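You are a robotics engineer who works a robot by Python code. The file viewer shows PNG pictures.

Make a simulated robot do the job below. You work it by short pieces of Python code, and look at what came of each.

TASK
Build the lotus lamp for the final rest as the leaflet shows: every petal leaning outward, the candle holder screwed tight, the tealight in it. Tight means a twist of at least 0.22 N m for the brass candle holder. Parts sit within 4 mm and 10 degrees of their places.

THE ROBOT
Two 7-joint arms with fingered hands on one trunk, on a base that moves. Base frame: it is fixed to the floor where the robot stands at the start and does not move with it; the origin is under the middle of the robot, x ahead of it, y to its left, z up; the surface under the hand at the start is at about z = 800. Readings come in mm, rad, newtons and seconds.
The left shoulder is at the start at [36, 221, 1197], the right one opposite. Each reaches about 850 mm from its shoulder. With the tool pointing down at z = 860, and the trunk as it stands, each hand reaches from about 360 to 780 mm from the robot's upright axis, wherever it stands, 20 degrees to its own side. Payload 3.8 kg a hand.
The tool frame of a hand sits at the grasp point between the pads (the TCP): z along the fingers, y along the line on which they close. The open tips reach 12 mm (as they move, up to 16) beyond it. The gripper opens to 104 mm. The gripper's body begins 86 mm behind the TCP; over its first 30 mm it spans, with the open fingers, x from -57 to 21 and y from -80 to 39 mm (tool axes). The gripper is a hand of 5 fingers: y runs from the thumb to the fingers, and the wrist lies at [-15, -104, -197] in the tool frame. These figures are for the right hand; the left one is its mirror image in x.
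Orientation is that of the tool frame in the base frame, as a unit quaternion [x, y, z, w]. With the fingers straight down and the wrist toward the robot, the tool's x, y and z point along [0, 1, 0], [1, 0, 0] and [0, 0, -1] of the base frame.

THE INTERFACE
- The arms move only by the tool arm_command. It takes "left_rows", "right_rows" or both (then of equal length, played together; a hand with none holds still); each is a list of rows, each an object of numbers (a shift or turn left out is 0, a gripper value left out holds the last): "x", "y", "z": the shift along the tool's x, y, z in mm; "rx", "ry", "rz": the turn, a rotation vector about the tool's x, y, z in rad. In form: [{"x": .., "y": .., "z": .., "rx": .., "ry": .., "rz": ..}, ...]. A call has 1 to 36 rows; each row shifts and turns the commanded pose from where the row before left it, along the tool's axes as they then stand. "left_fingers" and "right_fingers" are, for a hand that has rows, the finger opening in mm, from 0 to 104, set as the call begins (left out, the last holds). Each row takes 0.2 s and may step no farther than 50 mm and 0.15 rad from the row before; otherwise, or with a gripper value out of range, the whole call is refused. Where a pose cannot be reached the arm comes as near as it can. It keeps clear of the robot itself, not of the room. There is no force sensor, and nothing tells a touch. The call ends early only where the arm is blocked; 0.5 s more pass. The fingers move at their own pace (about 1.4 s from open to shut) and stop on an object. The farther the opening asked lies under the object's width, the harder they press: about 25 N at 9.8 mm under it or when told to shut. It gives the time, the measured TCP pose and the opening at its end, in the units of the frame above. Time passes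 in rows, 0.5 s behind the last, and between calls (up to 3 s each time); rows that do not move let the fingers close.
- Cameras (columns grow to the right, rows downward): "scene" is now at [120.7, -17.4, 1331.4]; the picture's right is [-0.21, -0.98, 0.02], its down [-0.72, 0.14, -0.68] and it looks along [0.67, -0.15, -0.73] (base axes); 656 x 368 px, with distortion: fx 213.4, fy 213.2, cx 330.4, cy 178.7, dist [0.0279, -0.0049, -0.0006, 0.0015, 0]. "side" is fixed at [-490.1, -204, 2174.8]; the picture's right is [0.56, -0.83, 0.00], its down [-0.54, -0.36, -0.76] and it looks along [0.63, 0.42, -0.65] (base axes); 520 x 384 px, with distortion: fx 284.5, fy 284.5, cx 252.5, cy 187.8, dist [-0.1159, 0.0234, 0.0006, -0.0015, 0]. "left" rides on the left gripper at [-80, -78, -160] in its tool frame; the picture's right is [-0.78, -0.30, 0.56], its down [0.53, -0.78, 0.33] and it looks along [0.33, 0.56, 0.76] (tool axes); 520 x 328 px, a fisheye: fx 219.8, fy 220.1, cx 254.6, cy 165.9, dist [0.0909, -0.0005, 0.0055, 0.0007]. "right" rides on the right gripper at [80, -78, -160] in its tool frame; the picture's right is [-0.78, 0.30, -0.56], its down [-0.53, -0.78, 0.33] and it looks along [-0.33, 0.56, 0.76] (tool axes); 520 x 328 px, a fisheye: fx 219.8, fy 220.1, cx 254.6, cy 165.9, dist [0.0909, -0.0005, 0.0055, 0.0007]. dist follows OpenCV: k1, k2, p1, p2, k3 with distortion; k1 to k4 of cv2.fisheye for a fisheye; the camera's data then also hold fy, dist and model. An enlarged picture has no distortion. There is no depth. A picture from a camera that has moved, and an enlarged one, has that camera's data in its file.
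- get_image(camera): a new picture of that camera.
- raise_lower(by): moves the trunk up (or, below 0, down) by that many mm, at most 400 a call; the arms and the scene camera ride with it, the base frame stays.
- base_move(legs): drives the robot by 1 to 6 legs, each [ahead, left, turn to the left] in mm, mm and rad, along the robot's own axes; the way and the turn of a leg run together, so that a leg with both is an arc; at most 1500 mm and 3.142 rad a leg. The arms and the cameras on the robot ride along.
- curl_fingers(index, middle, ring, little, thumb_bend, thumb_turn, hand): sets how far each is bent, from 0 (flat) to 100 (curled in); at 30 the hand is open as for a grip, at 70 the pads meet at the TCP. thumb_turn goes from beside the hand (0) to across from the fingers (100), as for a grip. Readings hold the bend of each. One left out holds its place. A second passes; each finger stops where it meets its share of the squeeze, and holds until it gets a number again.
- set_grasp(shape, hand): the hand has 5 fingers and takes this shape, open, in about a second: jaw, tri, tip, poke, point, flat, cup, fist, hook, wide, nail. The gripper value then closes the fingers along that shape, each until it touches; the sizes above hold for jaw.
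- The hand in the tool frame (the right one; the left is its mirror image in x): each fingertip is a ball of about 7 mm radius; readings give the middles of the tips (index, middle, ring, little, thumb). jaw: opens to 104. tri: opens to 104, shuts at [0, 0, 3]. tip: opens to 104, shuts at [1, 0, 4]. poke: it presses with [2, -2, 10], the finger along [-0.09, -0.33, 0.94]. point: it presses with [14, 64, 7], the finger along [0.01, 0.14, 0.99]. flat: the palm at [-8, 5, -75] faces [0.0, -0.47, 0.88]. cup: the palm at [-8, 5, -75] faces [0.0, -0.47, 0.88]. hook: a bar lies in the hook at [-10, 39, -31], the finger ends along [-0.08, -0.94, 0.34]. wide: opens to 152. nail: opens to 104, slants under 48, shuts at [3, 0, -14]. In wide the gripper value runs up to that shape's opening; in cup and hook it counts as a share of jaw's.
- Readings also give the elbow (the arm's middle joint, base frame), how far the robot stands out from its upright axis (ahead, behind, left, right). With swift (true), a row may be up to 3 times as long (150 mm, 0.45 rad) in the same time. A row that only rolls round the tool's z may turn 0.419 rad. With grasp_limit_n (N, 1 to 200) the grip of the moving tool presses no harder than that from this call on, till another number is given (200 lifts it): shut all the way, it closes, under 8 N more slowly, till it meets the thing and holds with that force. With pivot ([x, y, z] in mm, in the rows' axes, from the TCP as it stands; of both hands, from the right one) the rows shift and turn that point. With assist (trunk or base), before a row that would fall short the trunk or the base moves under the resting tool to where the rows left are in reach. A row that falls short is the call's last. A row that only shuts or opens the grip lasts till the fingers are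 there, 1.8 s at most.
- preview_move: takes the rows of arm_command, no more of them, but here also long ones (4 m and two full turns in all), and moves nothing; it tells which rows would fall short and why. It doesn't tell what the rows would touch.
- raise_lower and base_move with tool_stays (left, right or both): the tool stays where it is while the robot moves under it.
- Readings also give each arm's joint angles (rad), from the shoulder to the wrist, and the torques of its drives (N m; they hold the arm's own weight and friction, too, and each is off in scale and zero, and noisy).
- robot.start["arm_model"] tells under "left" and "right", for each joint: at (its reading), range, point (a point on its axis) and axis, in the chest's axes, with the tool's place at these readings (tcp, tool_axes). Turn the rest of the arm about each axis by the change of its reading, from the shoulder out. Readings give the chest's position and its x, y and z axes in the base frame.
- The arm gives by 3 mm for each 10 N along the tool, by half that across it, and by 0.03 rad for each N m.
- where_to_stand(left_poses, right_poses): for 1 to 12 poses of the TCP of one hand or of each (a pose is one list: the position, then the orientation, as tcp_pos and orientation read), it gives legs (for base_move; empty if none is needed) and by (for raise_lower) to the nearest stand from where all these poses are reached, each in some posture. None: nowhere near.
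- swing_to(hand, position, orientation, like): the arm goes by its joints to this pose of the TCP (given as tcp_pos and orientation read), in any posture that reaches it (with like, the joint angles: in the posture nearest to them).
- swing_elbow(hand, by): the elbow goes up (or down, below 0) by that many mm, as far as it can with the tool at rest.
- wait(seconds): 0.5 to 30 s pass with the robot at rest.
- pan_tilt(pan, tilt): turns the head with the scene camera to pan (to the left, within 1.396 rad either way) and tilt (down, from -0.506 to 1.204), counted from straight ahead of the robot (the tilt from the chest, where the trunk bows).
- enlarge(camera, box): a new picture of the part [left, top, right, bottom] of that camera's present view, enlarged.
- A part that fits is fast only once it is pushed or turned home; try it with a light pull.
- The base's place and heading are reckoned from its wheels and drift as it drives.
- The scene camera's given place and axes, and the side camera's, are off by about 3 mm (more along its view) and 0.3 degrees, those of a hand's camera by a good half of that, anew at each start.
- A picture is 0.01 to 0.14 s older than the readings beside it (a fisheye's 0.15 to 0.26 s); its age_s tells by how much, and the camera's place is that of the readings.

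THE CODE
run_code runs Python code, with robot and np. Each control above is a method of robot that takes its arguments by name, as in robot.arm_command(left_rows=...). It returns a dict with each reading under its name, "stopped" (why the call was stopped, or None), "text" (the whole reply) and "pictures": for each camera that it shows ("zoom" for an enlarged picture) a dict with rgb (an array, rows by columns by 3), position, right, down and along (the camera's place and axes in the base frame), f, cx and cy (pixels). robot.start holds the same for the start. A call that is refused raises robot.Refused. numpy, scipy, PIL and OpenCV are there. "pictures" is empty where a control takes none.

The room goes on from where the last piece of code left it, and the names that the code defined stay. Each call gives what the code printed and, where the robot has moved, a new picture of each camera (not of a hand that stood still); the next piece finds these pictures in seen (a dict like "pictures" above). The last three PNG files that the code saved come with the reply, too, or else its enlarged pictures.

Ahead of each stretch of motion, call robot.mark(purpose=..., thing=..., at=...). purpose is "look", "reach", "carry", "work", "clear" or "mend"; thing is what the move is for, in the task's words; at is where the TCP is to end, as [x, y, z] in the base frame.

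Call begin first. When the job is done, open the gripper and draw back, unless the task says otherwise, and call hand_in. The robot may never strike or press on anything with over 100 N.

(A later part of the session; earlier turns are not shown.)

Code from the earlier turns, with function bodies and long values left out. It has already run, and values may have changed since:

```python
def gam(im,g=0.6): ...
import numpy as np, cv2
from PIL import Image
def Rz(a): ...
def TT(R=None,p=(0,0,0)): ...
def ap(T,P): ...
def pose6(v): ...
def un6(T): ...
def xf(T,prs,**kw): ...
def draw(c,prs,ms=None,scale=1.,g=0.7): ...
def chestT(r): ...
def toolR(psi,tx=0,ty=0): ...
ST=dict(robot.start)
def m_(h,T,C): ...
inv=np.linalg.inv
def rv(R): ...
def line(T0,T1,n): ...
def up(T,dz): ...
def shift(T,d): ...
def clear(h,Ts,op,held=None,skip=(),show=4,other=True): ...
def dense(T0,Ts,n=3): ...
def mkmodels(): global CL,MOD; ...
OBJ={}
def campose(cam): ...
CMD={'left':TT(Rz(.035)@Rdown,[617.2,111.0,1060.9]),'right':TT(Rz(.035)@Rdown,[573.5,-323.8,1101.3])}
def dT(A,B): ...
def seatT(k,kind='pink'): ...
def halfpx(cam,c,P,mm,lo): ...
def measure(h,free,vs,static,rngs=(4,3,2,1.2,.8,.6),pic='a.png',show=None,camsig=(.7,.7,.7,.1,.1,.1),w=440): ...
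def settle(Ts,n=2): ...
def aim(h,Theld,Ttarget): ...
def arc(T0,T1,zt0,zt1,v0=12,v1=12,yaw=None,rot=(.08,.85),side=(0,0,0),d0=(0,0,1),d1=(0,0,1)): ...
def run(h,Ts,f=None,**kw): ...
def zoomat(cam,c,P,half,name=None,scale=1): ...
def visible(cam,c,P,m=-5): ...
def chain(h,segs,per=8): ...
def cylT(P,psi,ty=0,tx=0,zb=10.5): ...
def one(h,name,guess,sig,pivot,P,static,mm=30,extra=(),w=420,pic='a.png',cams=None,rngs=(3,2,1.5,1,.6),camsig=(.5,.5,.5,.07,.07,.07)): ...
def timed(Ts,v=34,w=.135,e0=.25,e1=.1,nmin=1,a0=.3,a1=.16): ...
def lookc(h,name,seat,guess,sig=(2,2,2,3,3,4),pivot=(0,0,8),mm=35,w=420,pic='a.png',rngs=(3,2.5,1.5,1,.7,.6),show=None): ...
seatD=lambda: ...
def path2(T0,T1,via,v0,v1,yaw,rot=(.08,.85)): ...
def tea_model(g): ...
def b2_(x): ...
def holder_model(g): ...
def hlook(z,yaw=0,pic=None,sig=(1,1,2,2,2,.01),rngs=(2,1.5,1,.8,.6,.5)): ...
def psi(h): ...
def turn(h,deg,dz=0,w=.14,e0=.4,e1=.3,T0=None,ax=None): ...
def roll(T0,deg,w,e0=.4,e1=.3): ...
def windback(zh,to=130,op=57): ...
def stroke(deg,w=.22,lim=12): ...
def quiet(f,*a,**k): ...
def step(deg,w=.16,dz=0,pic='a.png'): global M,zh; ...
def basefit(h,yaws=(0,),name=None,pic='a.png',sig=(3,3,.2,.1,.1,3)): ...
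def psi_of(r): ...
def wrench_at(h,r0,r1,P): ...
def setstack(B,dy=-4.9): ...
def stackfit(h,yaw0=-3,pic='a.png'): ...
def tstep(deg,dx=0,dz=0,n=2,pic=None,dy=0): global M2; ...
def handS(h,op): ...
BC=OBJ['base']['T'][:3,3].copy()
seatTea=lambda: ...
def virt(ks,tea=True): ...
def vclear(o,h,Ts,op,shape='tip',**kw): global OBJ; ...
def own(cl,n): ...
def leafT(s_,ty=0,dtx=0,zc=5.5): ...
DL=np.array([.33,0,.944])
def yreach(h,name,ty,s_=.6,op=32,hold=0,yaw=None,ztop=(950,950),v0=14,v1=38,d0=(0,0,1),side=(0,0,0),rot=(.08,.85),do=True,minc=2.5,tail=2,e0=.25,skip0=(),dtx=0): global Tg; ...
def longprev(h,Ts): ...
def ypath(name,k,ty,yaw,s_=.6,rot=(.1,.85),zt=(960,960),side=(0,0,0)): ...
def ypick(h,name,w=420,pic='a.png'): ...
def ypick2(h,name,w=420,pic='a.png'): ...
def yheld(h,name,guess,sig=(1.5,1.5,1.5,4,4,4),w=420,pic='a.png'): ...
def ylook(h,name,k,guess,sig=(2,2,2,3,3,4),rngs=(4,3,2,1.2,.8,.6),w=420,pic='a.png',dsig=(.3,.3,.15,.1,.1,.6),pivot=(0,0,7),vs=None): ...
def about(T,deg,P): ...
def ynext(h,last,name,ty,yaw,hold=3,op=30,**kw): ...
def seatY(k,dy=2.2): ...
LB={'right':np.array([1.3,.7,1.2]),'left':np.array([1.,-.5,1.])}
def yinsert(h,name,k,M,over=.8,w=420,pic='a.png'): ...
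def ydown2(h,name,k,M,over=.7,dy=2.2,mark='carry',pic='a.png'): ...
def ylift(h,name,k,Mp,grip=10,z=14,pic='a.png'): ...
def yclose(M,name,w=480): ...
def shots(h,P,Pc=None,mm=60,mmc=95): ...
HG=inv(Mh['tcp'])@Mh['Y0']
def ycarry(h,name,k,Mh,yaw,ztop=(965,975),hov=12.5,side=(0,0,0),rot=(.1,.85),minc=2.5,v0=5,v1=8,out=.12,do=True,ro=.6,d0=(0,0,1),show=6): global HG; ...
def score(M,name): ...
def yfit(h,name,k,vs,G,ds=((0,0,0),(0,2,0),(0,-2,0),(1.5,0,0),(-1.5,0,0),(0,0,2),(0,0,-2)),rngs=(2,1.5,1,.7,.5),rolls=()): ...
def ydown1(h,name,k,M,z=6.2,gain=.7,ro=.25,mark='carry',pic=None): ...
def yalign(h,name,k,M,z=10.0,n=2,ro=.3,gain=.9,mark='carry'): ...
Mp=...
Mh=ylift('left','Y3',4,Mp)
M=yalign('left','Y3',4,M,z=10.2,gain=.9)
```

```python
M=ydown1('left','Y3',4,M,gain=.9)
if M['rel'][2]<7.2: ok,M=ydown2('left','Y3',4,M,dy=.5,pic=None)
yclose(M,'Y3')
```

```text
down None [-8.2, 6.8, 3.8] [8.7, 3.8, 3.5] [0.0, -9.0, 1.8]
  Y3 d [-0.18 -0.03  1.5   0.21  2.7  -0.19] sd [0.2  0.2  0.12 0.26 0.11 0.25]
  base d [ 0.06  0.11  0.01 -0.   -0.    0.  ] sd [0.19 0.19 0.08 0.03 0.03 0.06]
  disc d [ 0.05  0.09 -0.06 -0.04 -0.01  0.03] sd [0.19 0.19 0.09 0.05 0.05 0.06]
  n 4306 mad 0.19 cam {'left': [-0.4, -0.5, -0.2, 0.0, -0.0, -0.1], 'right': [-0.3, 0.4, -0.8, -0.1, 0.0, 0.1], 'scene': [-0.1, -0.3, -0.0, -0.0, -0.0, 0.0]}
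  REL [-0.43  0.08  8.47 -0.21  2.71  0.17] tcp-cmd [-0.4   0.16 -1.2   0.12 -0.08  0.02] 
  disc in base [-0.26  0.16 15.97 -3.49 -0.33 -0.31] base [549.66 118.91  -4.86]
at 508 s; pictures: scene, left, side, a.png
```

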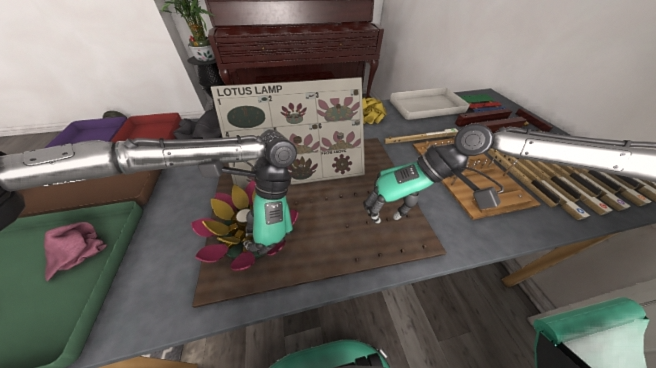

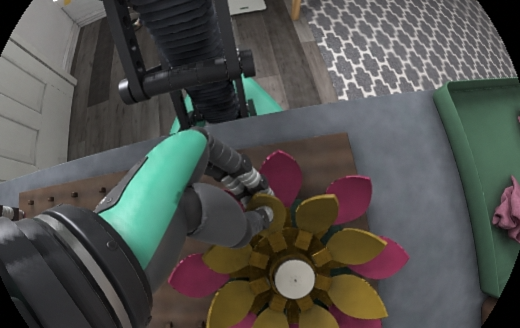

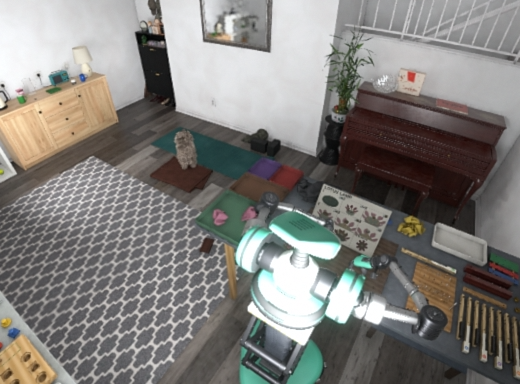

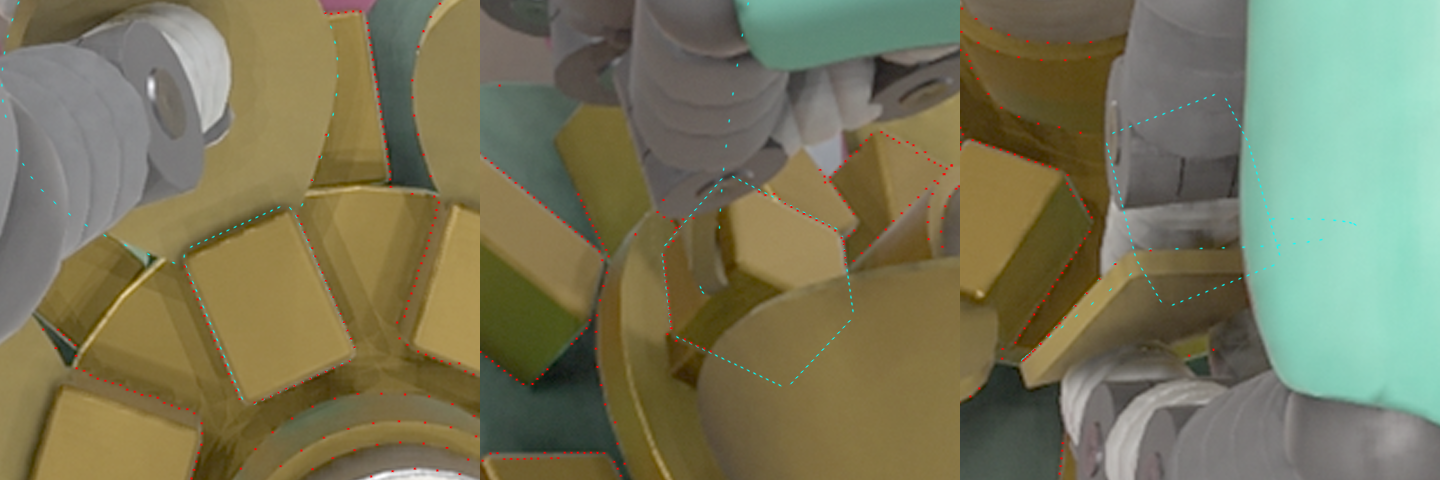

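```python
MOD['yfoot']=[MOD['yellow'][0],dict(MOD['yellow'][1],use=False)]; CL['yfoot']=CL['yellow']
def ylook2(h,name,k,guess,vs=None,sig=(2,2,2,3,3,3),rngs=(2,1.5,1,.7,.5)):
    if vs is None: vs=shots(h,ap(guess,[16,0,22]),BC+[0,0,15],mm=52,mmc=95)
    yw=un6(inv(OBJ['base']['T'])@OBJ['disc']['T'])[3]; old=OBJ['disc']['T'].copy(); OBJ['disc']['T']=OBJ['base']['T']@pose6([-.45,.05,16.42,yw,-.18,-.1])
    ye=[n for n in OBJ if OBJ[n].get('on') and OBJ[n]['m']=='yellow' and n!=name]; rest=[n for n in OBJ if OBJ[n].get('on') and n not in ye and n not in('disc',name)]
    for n in ye: OBJ[n]['T']=OBJ['disc']['T']@inv(old)@OBJ[n]['T']; OBJ[n]['m']='yfoot'
    try: M=measure(h,{name:(guess,sig,(0,0,7),[]),'base':(OBJ['base']['T'],[.3,.3,.1,.03,.03,.3],(0,0,0),rest),'disc':(OBJ['disc']['T'],(.3,.3,.08,.03,.03,.8),(0,0,0),ye)},vs,[],rngs=rngs,pic=None)
    finally:
        for n in ye: OBJ[n]['m']='yellow'
    for n in ye+rest+['base','disc']: OBJ[n]['T']=M[n]
    M['vs']=vs; M['rel']=un6(inv(seatT(k,'yellow'))@M[name]); print('  REL',M['rel'].round(2),'tcp-cmd',dT(M['tcp'],CMD[h]),'\n  disc in base',un6(inv(M['base'])@M['disc']).round(2)); return M
M=ylook2('left','Y3',4,M['Y3'],vs=M['vs']); yclose(M,'Y3')
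```

```text
Y3 d [-0.02 -0.03  0.17 -0.    0.02 -0.03] sd [0.21 0.2  0.12 0.26 0.11 0.26]
  base d [ 0.03  0.05  0.12 -0.   -0.01 -0.  ] sd [0.19 0.19 0.07 0.03 0.03 0.06]
  disc d [ 0.13  0.14 -0.09 -0.    0.01  0.14] sd [0.19 0.19 0.07 0.03 0.03 0.06]
  n 3672 mad 0.17 cam {'left': [-0.3, -0.6, -0.4, 0.0, -0.0, -0.1], 'right': [-0.4, 0.4, -0.9, -0.1, 0.1, 0.1], 'scene': [-0.1, -0.1, -0.1, 0.0, -0.0, 0.0]}
  REL [-0.46 -0.05  8.23 -0.37  2.8   0.42] tcp-cmd [-0.41  0.2  -0.98  0.12 -0.08  0.02] 
  disc in base [-0.33  0.12 16.21 -3.35 -0.16 -0.1 ]
at 508 s; pictures: a.png
```

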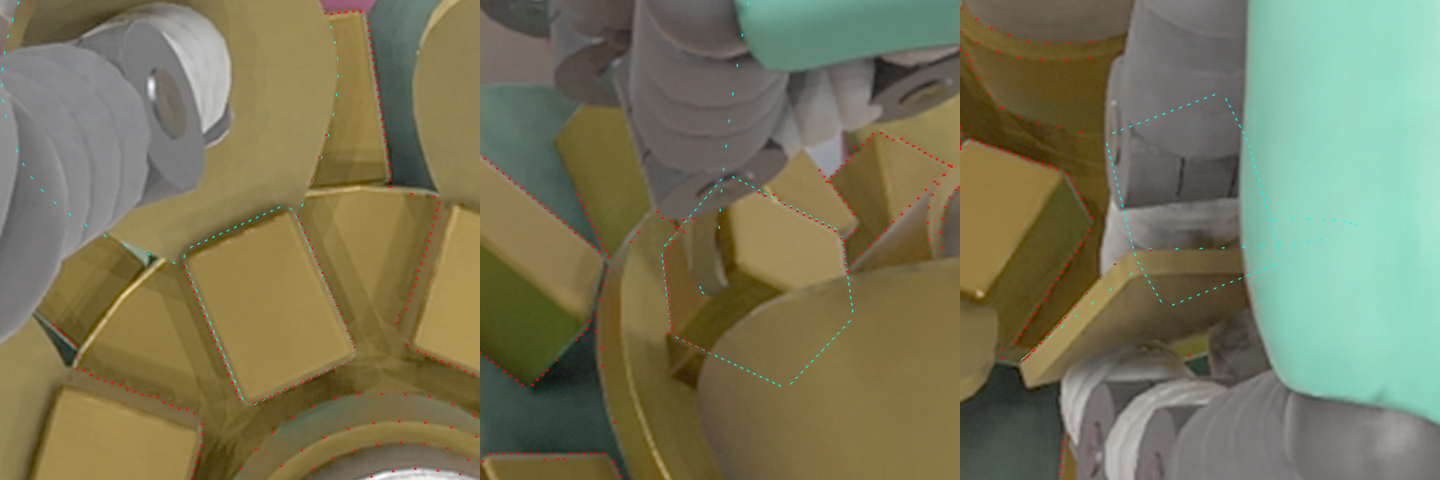

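```python
h='left'; c0=CMD[h].copy(); A=shift(up(c0,2.6),seatT(4,'yellow')[:3,:3]@[.4,0,0])
robot.mark(purpose='mend',thing='yellow petal',at=A[:3,3].round().tolist())
r=run(h,settle(line(c0,A,2),2),quiet=True); ft=r[h+'_fingertips']; print(r['stopped'],ft[0],ft[1],ft[4])
M=ylook2(h,'Y3',4,up(M['Y3'],1.2),rngs=(2.5,2,1.5,1,.7,.5)); yclose(M,'Y3')
```

```text
None [-8.4, 4.9, 4.1] [8.7, 3.8, 3.5] [0.0, -9.0, 1.8]
  Y3 d [-1.08  0.47  0.51  0.21 -0.74  0.18] sd [0.21 0.21 0.12 0.3  0.12 0.32]
  base d [ 0.03 -0.01  0.09 -0.   -0.    0.01] sd [0.19 0.19 0.07 0.03 0.03 0.06]
  disc d [ 0.18  0.12 -0.06 -0.    0.01 -0.02] sd [0.19 0.19 0.07 0.03 0.03 0.06]
  n 3678 mad 0.17 cam {'left': [-0.5, -1.1, -0.0, -0.0, -0.0, -0.1], 'right': [-0.3, 0.2, -0.1, -0.1, 0.0, 0.1], 'scene': [-0.1, -0.1, -0.1, 0.0, -0.0, 0.0]}
  REL [-1.35  0.48  9.85 -0.17  2.05  0.64] tcp-cmd [ 1.34  0.1  -0.54  0.14 -0.04  0.04] 
  disc in base [-0.3   0.17 16.26 -3.39 -0.16 -0.1 ]
at 509 s; pictures: scene, side, a.png
```

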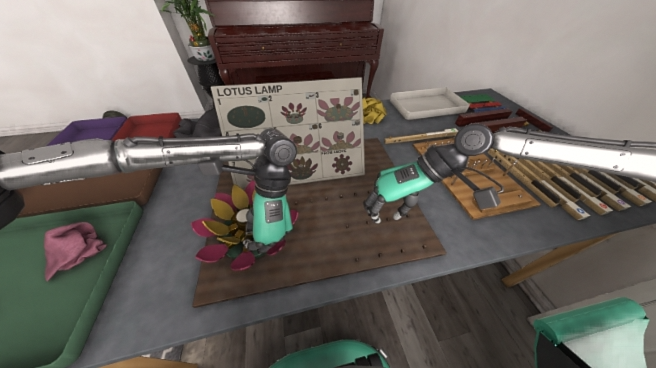

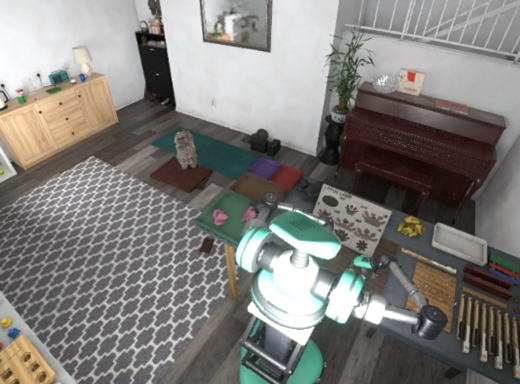

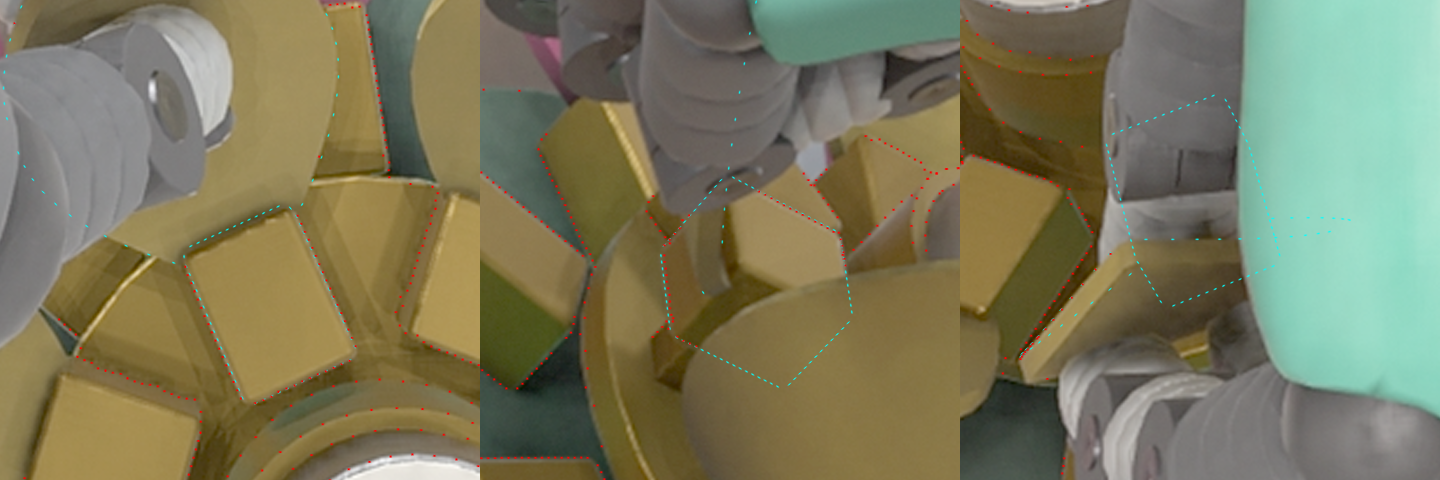

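```python
S=seatT(4,'yellow'); H=up(S@TT(None,[.5,0,0]),9.2); A=aim(h,M['Y3'],H)
robot.mark(purpose='mend',thing='yellow petal',at=up(A,-9.2)[:3,3].round().tolist())
r=run(h,settle(line(CMD[h],A,2),2),quiet=True); ft=r[h+'_fingertips']; print(r['stopped'],ft[0],ft[1],ft[4])
M=ylook2(h,'Y3',4,H,rngs=(2.5,2,1.5,1,.7,.5)); yclose(M,'Y3')
```

```text
None [-8.4, 4.9, 4.1] [8.7, 3.8, 3.5] [0.0, -9.0, 1.8]
  Y3 d [ 0.63 -0.29 -0.14  0.54  0.01  0.45] sd [0.21 0.2  0.11 0.31 0.12 0.3 ]
  base d [-0.05 -0.04  0.12  0.   -0.   -0.01] sd [0.19 0.19 0.07 0.03 0.03 0.06]
  disc d [ 0.08  0.13 -0.09 -0.    0.01 -0.01] sd [0.19 0.19 0.07 0.03 0.03 0.06]
  n 3792 mad 0.18 cam {'left': [-0.3, 0.0, -0.7, -0.1, -0.1, -0.1], 'right': [-0.3, 0.3, -0.2, -0.1, 0.0, 0.1], 'scene': [-0.2, 0.0, -0.1, 0.0, -0.0, 0.0]}
  REL [ 1.07 -0.17  8.99  0.46  0.    0.53] tcp-cmd [ 0.5   0.15 -0.66  0.01 -0.13  0.25] 
  disc in base [-0.31  0.22 16.21 -3.39 -0.16 -0.11]
at 510 s; pictures: scene, side, a.png
```

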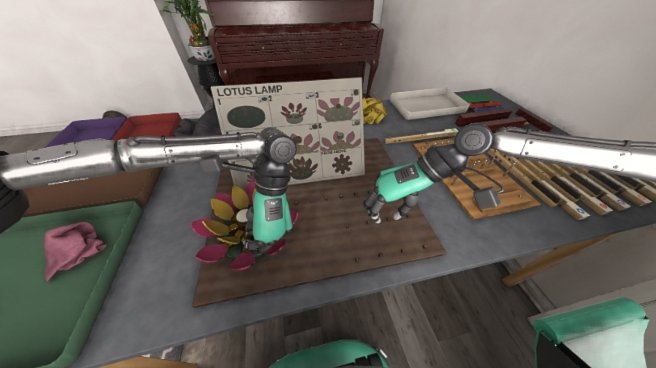

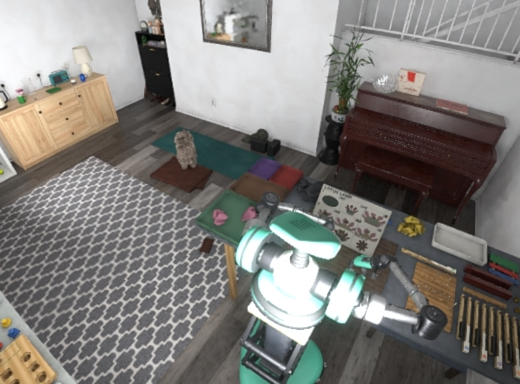

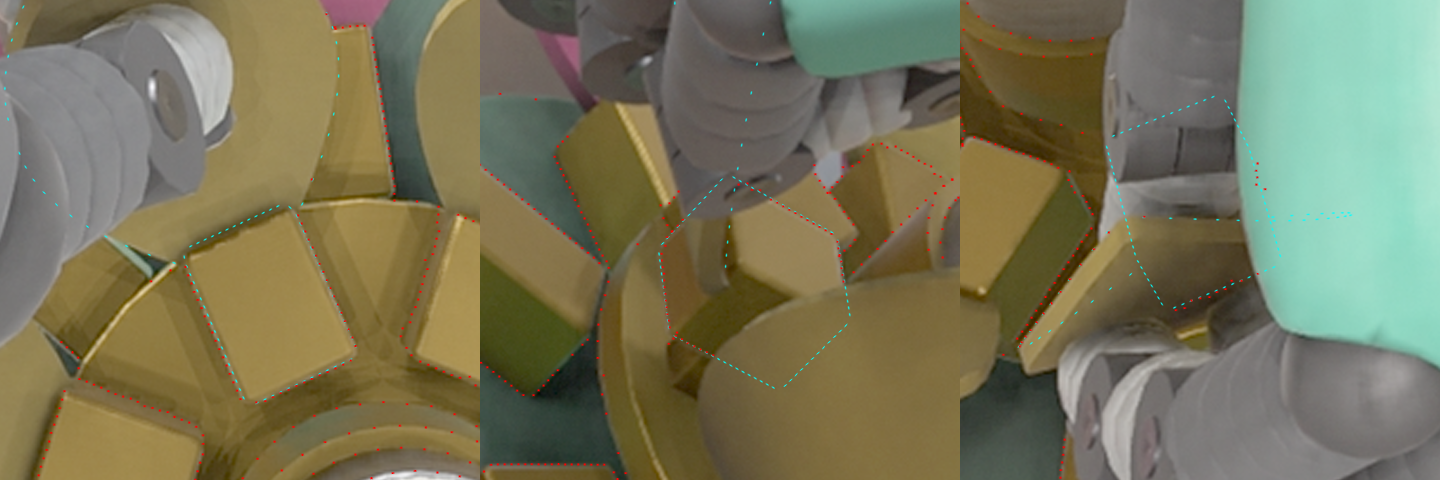

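```python
S=seatT(4,'yellow'); A=shift(CMD[h],S[:3,:3]@[-.45,.1,0]); Ts=settle([up(A,-.2),up(A,-.9),up(A,-1.8),up(A,-2.8)],2)
robot.mark(purpose='mend',thing='yellow petal',at=up(A,-9)[:3,3].round().tolist())
r=run(h,Ts,quiet=True); ft=r[h+'_fingertips']; print(r['stopped'],ft[0],ft[1],ft[4])
M=ylook2(h,'Y3',4,up(S,7),rngs=(2.5,2,1.5,1,.7,.5))
if M['rel'][2]<7.2: ok,M=ydown2('left','Y3',4,M,dy=.5,over=.6,pic=None)
yclose(M,'Y3')
```

```text
None [-8.4, 4.9, 4.1] [8.7, 3.8, 3.5] [0.0, -9.0, 1.8]
  Y3 d [0.34 0.52 0.18 0.61 0.55 0.27] sd [0.21 0.2  0.11 0.3  0.12 0.3 ]
  base d [ 0.05 -0.01  0.14  0.    0.    0.02] sd [0.19 0.19 0.07 0.03 0.03 0.06]
  disc d [ 0.14  0.13 -0.1  -0.01  0.01  0.08] sd [0.19 0.19 0.07 0.03 0.03 0.07]
  n 3742 mad 0.18 cam {'left': [-0.2, -0.4, -0.1, -0.0, -0.0, -0.2], 'right': [-0.4, 0.1, -0.7, -0.1, 0.1, 0.1], 'scene': [-0.2, -0.1, -0.3, 0.1, -0.0, 0.0]}
  REL [0.27 0.5  7.07 0.19 0.55 0.61] tcp-cmd [ 0.61 -0.18 -0.3   0.01 -0.11  0.23] 
  disc in base [-0.35  0.18 16.18 -3.33 -0.17 -0.11]
 home None [-7.8, 6.1, 4.5] [8.7, 3.8, 3.5] [0.0, -9.0, 1.8]
  Y3 d [-0.23  0.44  0.19  0.26  1.07 -2.22] sd [0.21 0.2  0.12 0.28 0.12 0.28]
  base d [0.04 0.02 0.03 0.01 0.01 0.01] sd [0.19 0.19 0.08 0.03 0.03 0.06]
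  disc d [ 0.05  0.1  -0.08 -0.1  -0.06 -0.07] sd [0.19 0.19 0.09 0.05 0.05 0.06]
  n 4230 mad 0.18 cam {'left': [0.0, -0.4, 0.1, -0.0, -0.0, -0.1], 'right': [-0.5, 0.3, -0.6, -0.1, 0.0, 0.1], 'scene': [-0.1, -0.5, -0.2, 0.0, -0.0, 0.0]}
  REL [-0.3   0.65  0.58  0.05  1.06  0.13] tcp-cmd [ 0.85 -0.08  0.2   0.13 -0.07 -0.08] 
  disc in base [-0.34  0.26 16.07 -3.41 -0.23 -0.22] base [549.75 118.92  -4.82]
 SEATED
at 513 s; pictures: scene, left, side, a.png
```

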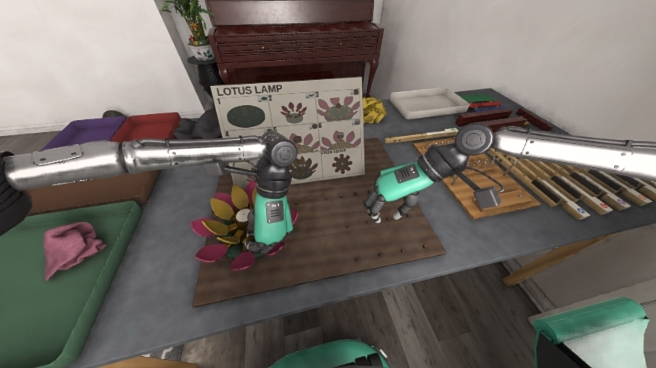

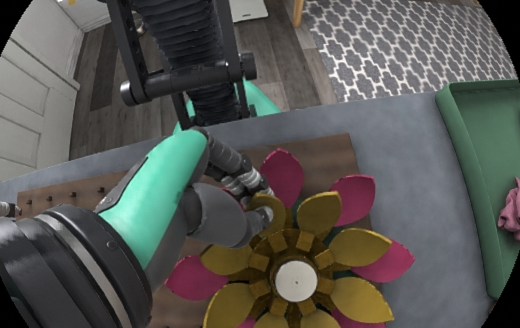

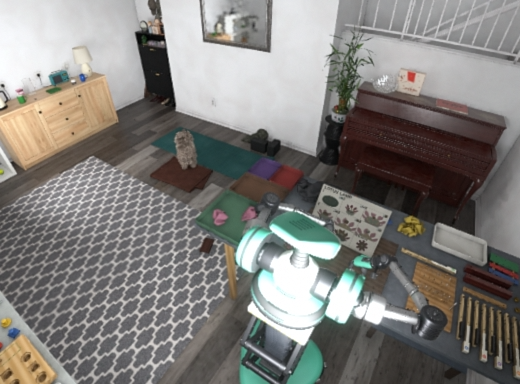

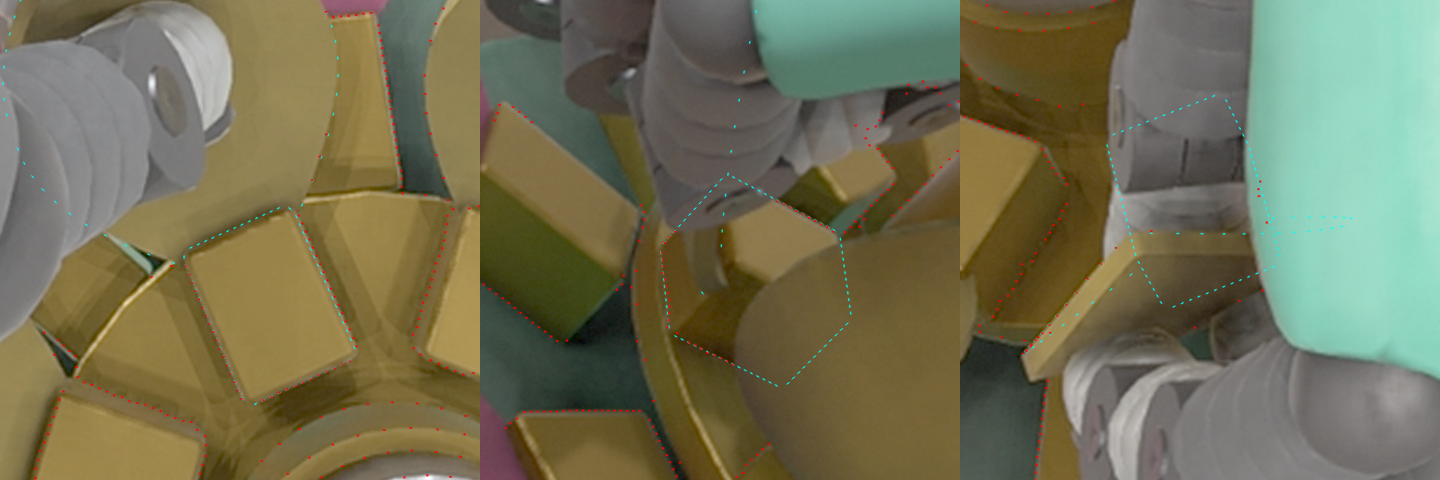

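```python
h='left'; c0=CMD[h].copy(); d0=OBJ['Y3']['T'][:3,:3]@DL; C=chestT(ST)
Tend=TT(toolR(-105),[520,320,965]); print(m_(h,Tend,C))
pr=[c0]*2+timed(arc(c0,Tend,995,985,34,0,60,(.15,.95),d0=d0,side=(-10,0,0)),e0=.25,e1=.2)
cl=clear(h,dense(c0,pr),32,show=6); print(len(pr),cl); pr=settle(pr,2)
if run(h,pr,prev=True) and cl[0][0]>6:
    robot.mark(purpose='clear',thing='yellow petal',at=Tend[:3,3].round().tolist())
    r=run(h,pr,32)
    ims=[]
    for cam in ('scene','left','right'):
        c=campose(cam); P=BC+[0,0,35]; z=zoomat(cam,c,P,halfpx(cam,c,P,230,30)); im=gam(z['rgb'],.75); H_,W0=im.shape[:2]; im=im[:,max(0,(W0-int(H_*1.2))//2):][:,:int(H_*1.2)]
        ims.append(cv2.resize(im,(600,500),interpolation=cv2.INTER_CUBIC))
    Image.fromarray(np.hstack(ims)).save('a.png')
```

```text
0.57
18 [(11.1, 'Y3', 'thumb', 'row11'), (17.1, 'P4', 'indexnail', 'row1'), (19.5, 'P6', 'ring', 'row1'), (19.8, 'Y0', 'little', 'row2'), (23.5, 'tea', 'thumbnail', 'row2'), (24.9, 'holder', 'thumbnail', 'row2')]
preview 20 rows: every row is in reach
t 517.9 stopped None
 left [519.9, 320.5, 964.3] op 33.3 q [ 1.59  1.3  -1.59  1.62  2.2  -1.47 -1.57] elbow [ 241.  494. 1189.] ["left joints allow a turn about the tool's z of: [1.745, -4.014]"]
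  left off by [-0.1  0.5 -0.7] [ 0.11 -0.01 -0.17]
at 518 s; pictures: scene, left, side, a.png
```

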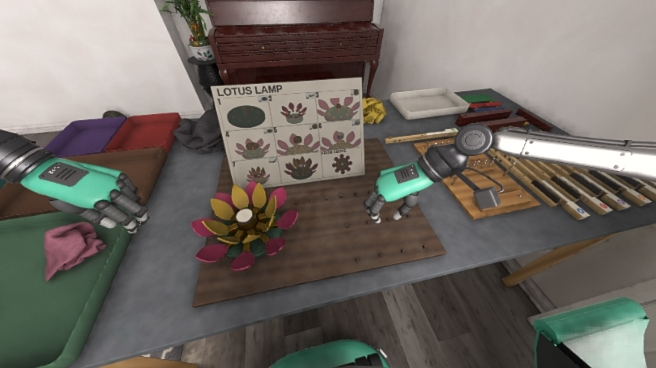

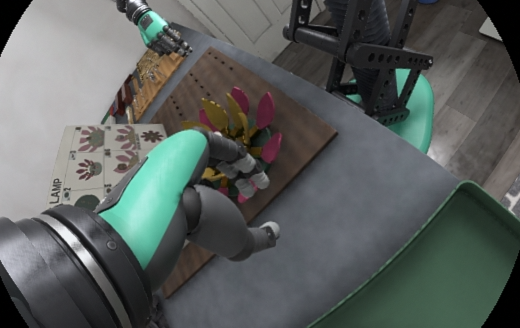

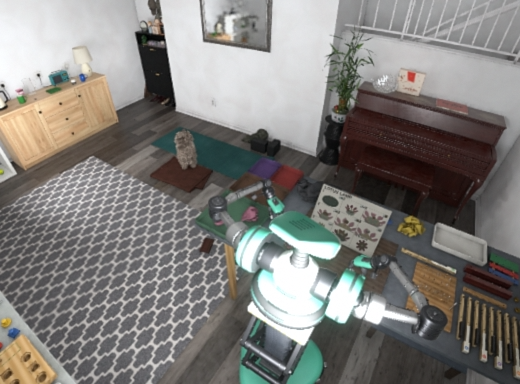

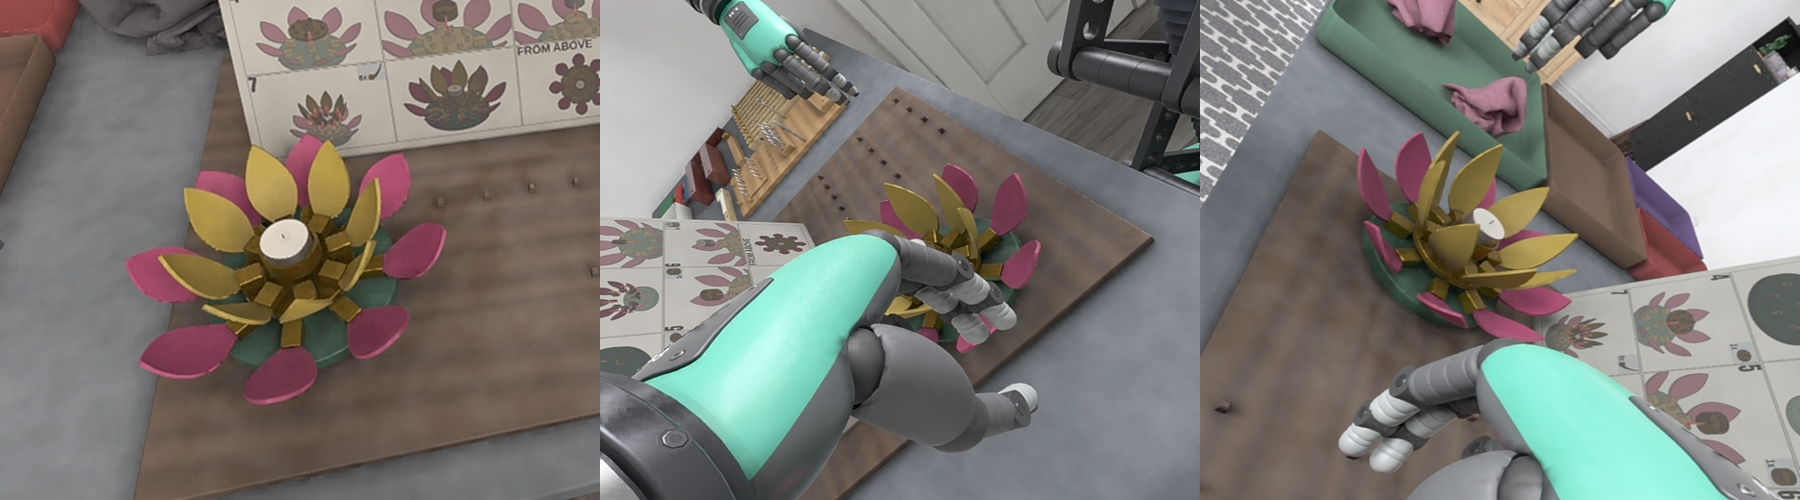

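```python
vs=[]
for cam in ('left','right','scene'):
    c=campose(cam); P=BC+[0,0,35]
    vs.append(zoomat(cam,c,P,halfpx(cam,c,P,190,30)))
    vs.append(zoomat(cam,c,P,halfpx(cam,c,P,100,22)))
pet=[n for n in OBJ if OBJ[n]['m'] in('pink','yellow')]
free={'base':(OBJ['base']['T'],[.5,.5,.2,.05,.05,.3],(0,0,0),['spacer','holder']),'disc':(OBJ['disc']['T'],[.4,.4,.3,.2,.2,.3],(0,0,0),[]),'tea':(OBJ['tea']['T'],[1,1,1.5,2,2,.01],(0,0,10),[])}
for n in pet: free[n]=(OBJ[n]['T'],[.7,.7,2,2,2,3],(0,0,4),[])
Mf=quiet(measure,'right',free,vs,[],rngs=(3,2,1.2,.8),pic=None)
for n in ('base','spacer','holder','disc'): OBJ[n]['T']=Mf[n]
for n in pet:
    k=OBJ[n]['k']; kind=OBJ[n]['m']; print(n,kind,k,un6(inv(seatT(k,kind))@Mf[n]).round(1))
print('tea in holder',un6(inv(Mf['holder'])@Mf['tea']).round(1),'disc in base',un6(inv(Mf['base'])@Mf['disc']).round(1),'base',un6(Mf['base']).round(1),Mf['F']['n'],round(Mf['F']['mad'],2))
ims=[]
for i in (2,4):
    im=draw(Mf['cs'][i],[q for n in Mf if n in OBJ for q in xf(Mf[n],MOD[OBJ[n]['m']]) if q['use']][:0],None,scale=1.) if False else gam(vs[i]['rgb'],.7)
    ims.append(cv2.resize(im,(800,int(800*im.shape[0]/im.shape[1])),interpolation=cv2.INTER_CUBIC))
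Hm=min(i.shape[0] for i in ims); Image.fromarray(np.hstack([i[:Hm] for i in ims])).save('a.png')
```

```text
P0 pink 1 [ 0.1 -0.6 -0.4  0.4 -0.1 -0.8]
Y0 yellow 5 [-0.3  0.2  0.6  3.5 -0.1  0.2]
P1 pink 2 [-0.5 -0.3 -0.4 -0.1  0.  -0.6]
Y1 yellow 2 [ 0.  -0.2  0.5  2.2  0.  -0.2]
P2 pink 7 [-0.6  0.2 -0.   2.3  0.1  0.4]
Y2 yellow 1 [-0.   0.1  0.6  0.6 -0.2 -0.2]
P3 pink 0 [-0.9  0.3  0.1  0.2  0.6 -0.1]
Y3 yellow 4 [-0.7 -0.   0.7  0.1  0.1 -0. ]
P4 pink 4 [ 0.1  0.1 -0.1  2.1  0.4  0.2]
Y4 yellow 3 [-0.2 -0.1  0.6  0.5 -0.1  0.1]
P5 pink 3 [-0.3  0.  -0.2 -1.1  0.5  0. ]
Y5 yellow 0 [-0.3  0.4  0.6  2.8  0.2  0.3]
P6 pink 5 [-0.1 -0.   0.   0.7 -0.1  0.2]
Y6 yellow 6 [-0.7  0.5  0.6  1.8  0.2  0.3]
P7 pink 6 [ 0.  -0.   0.   0.1 -0.6  1. ]
Y7 yellow 7 [-0.3  0.5  0.5  4.   0.3  0.1]
tea in holder [-0.3  0.7  8.2 15.4 -0.8 -0.1] disc in base [-0.5 -0.1 15.6 -3.4 -0.3 -0.1] base [549.8 119.  826.4  -4.8   0.2   0.1] 4876 0.15
at 518 s; pictures: a.png
```

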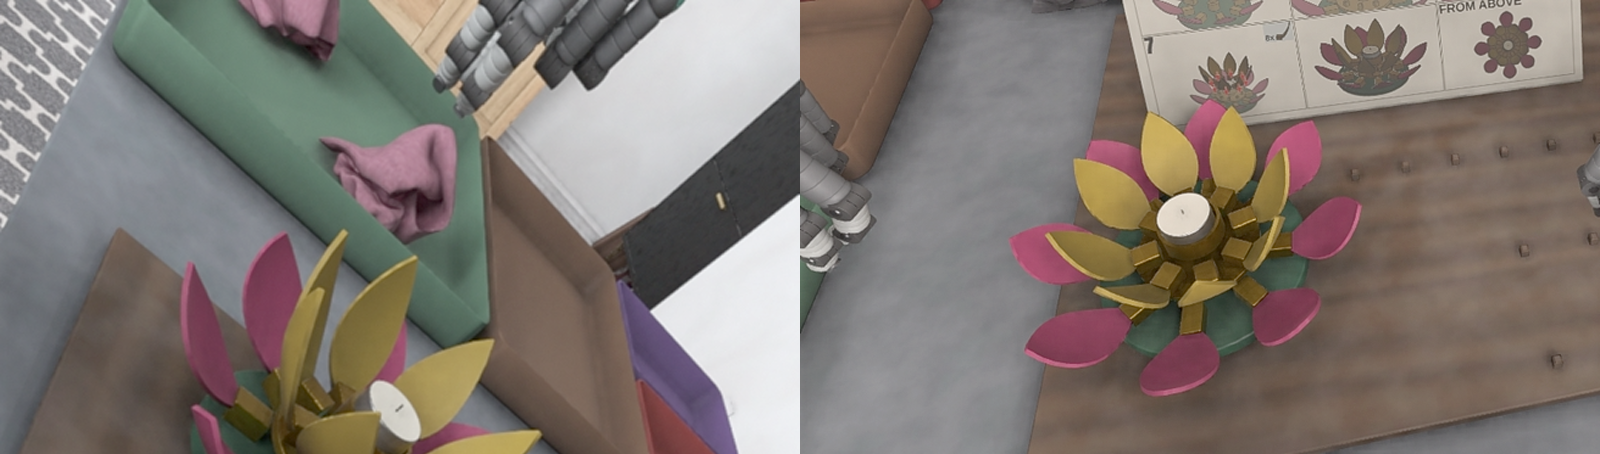

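Request:
hand_in()

```text
Handed in.
```

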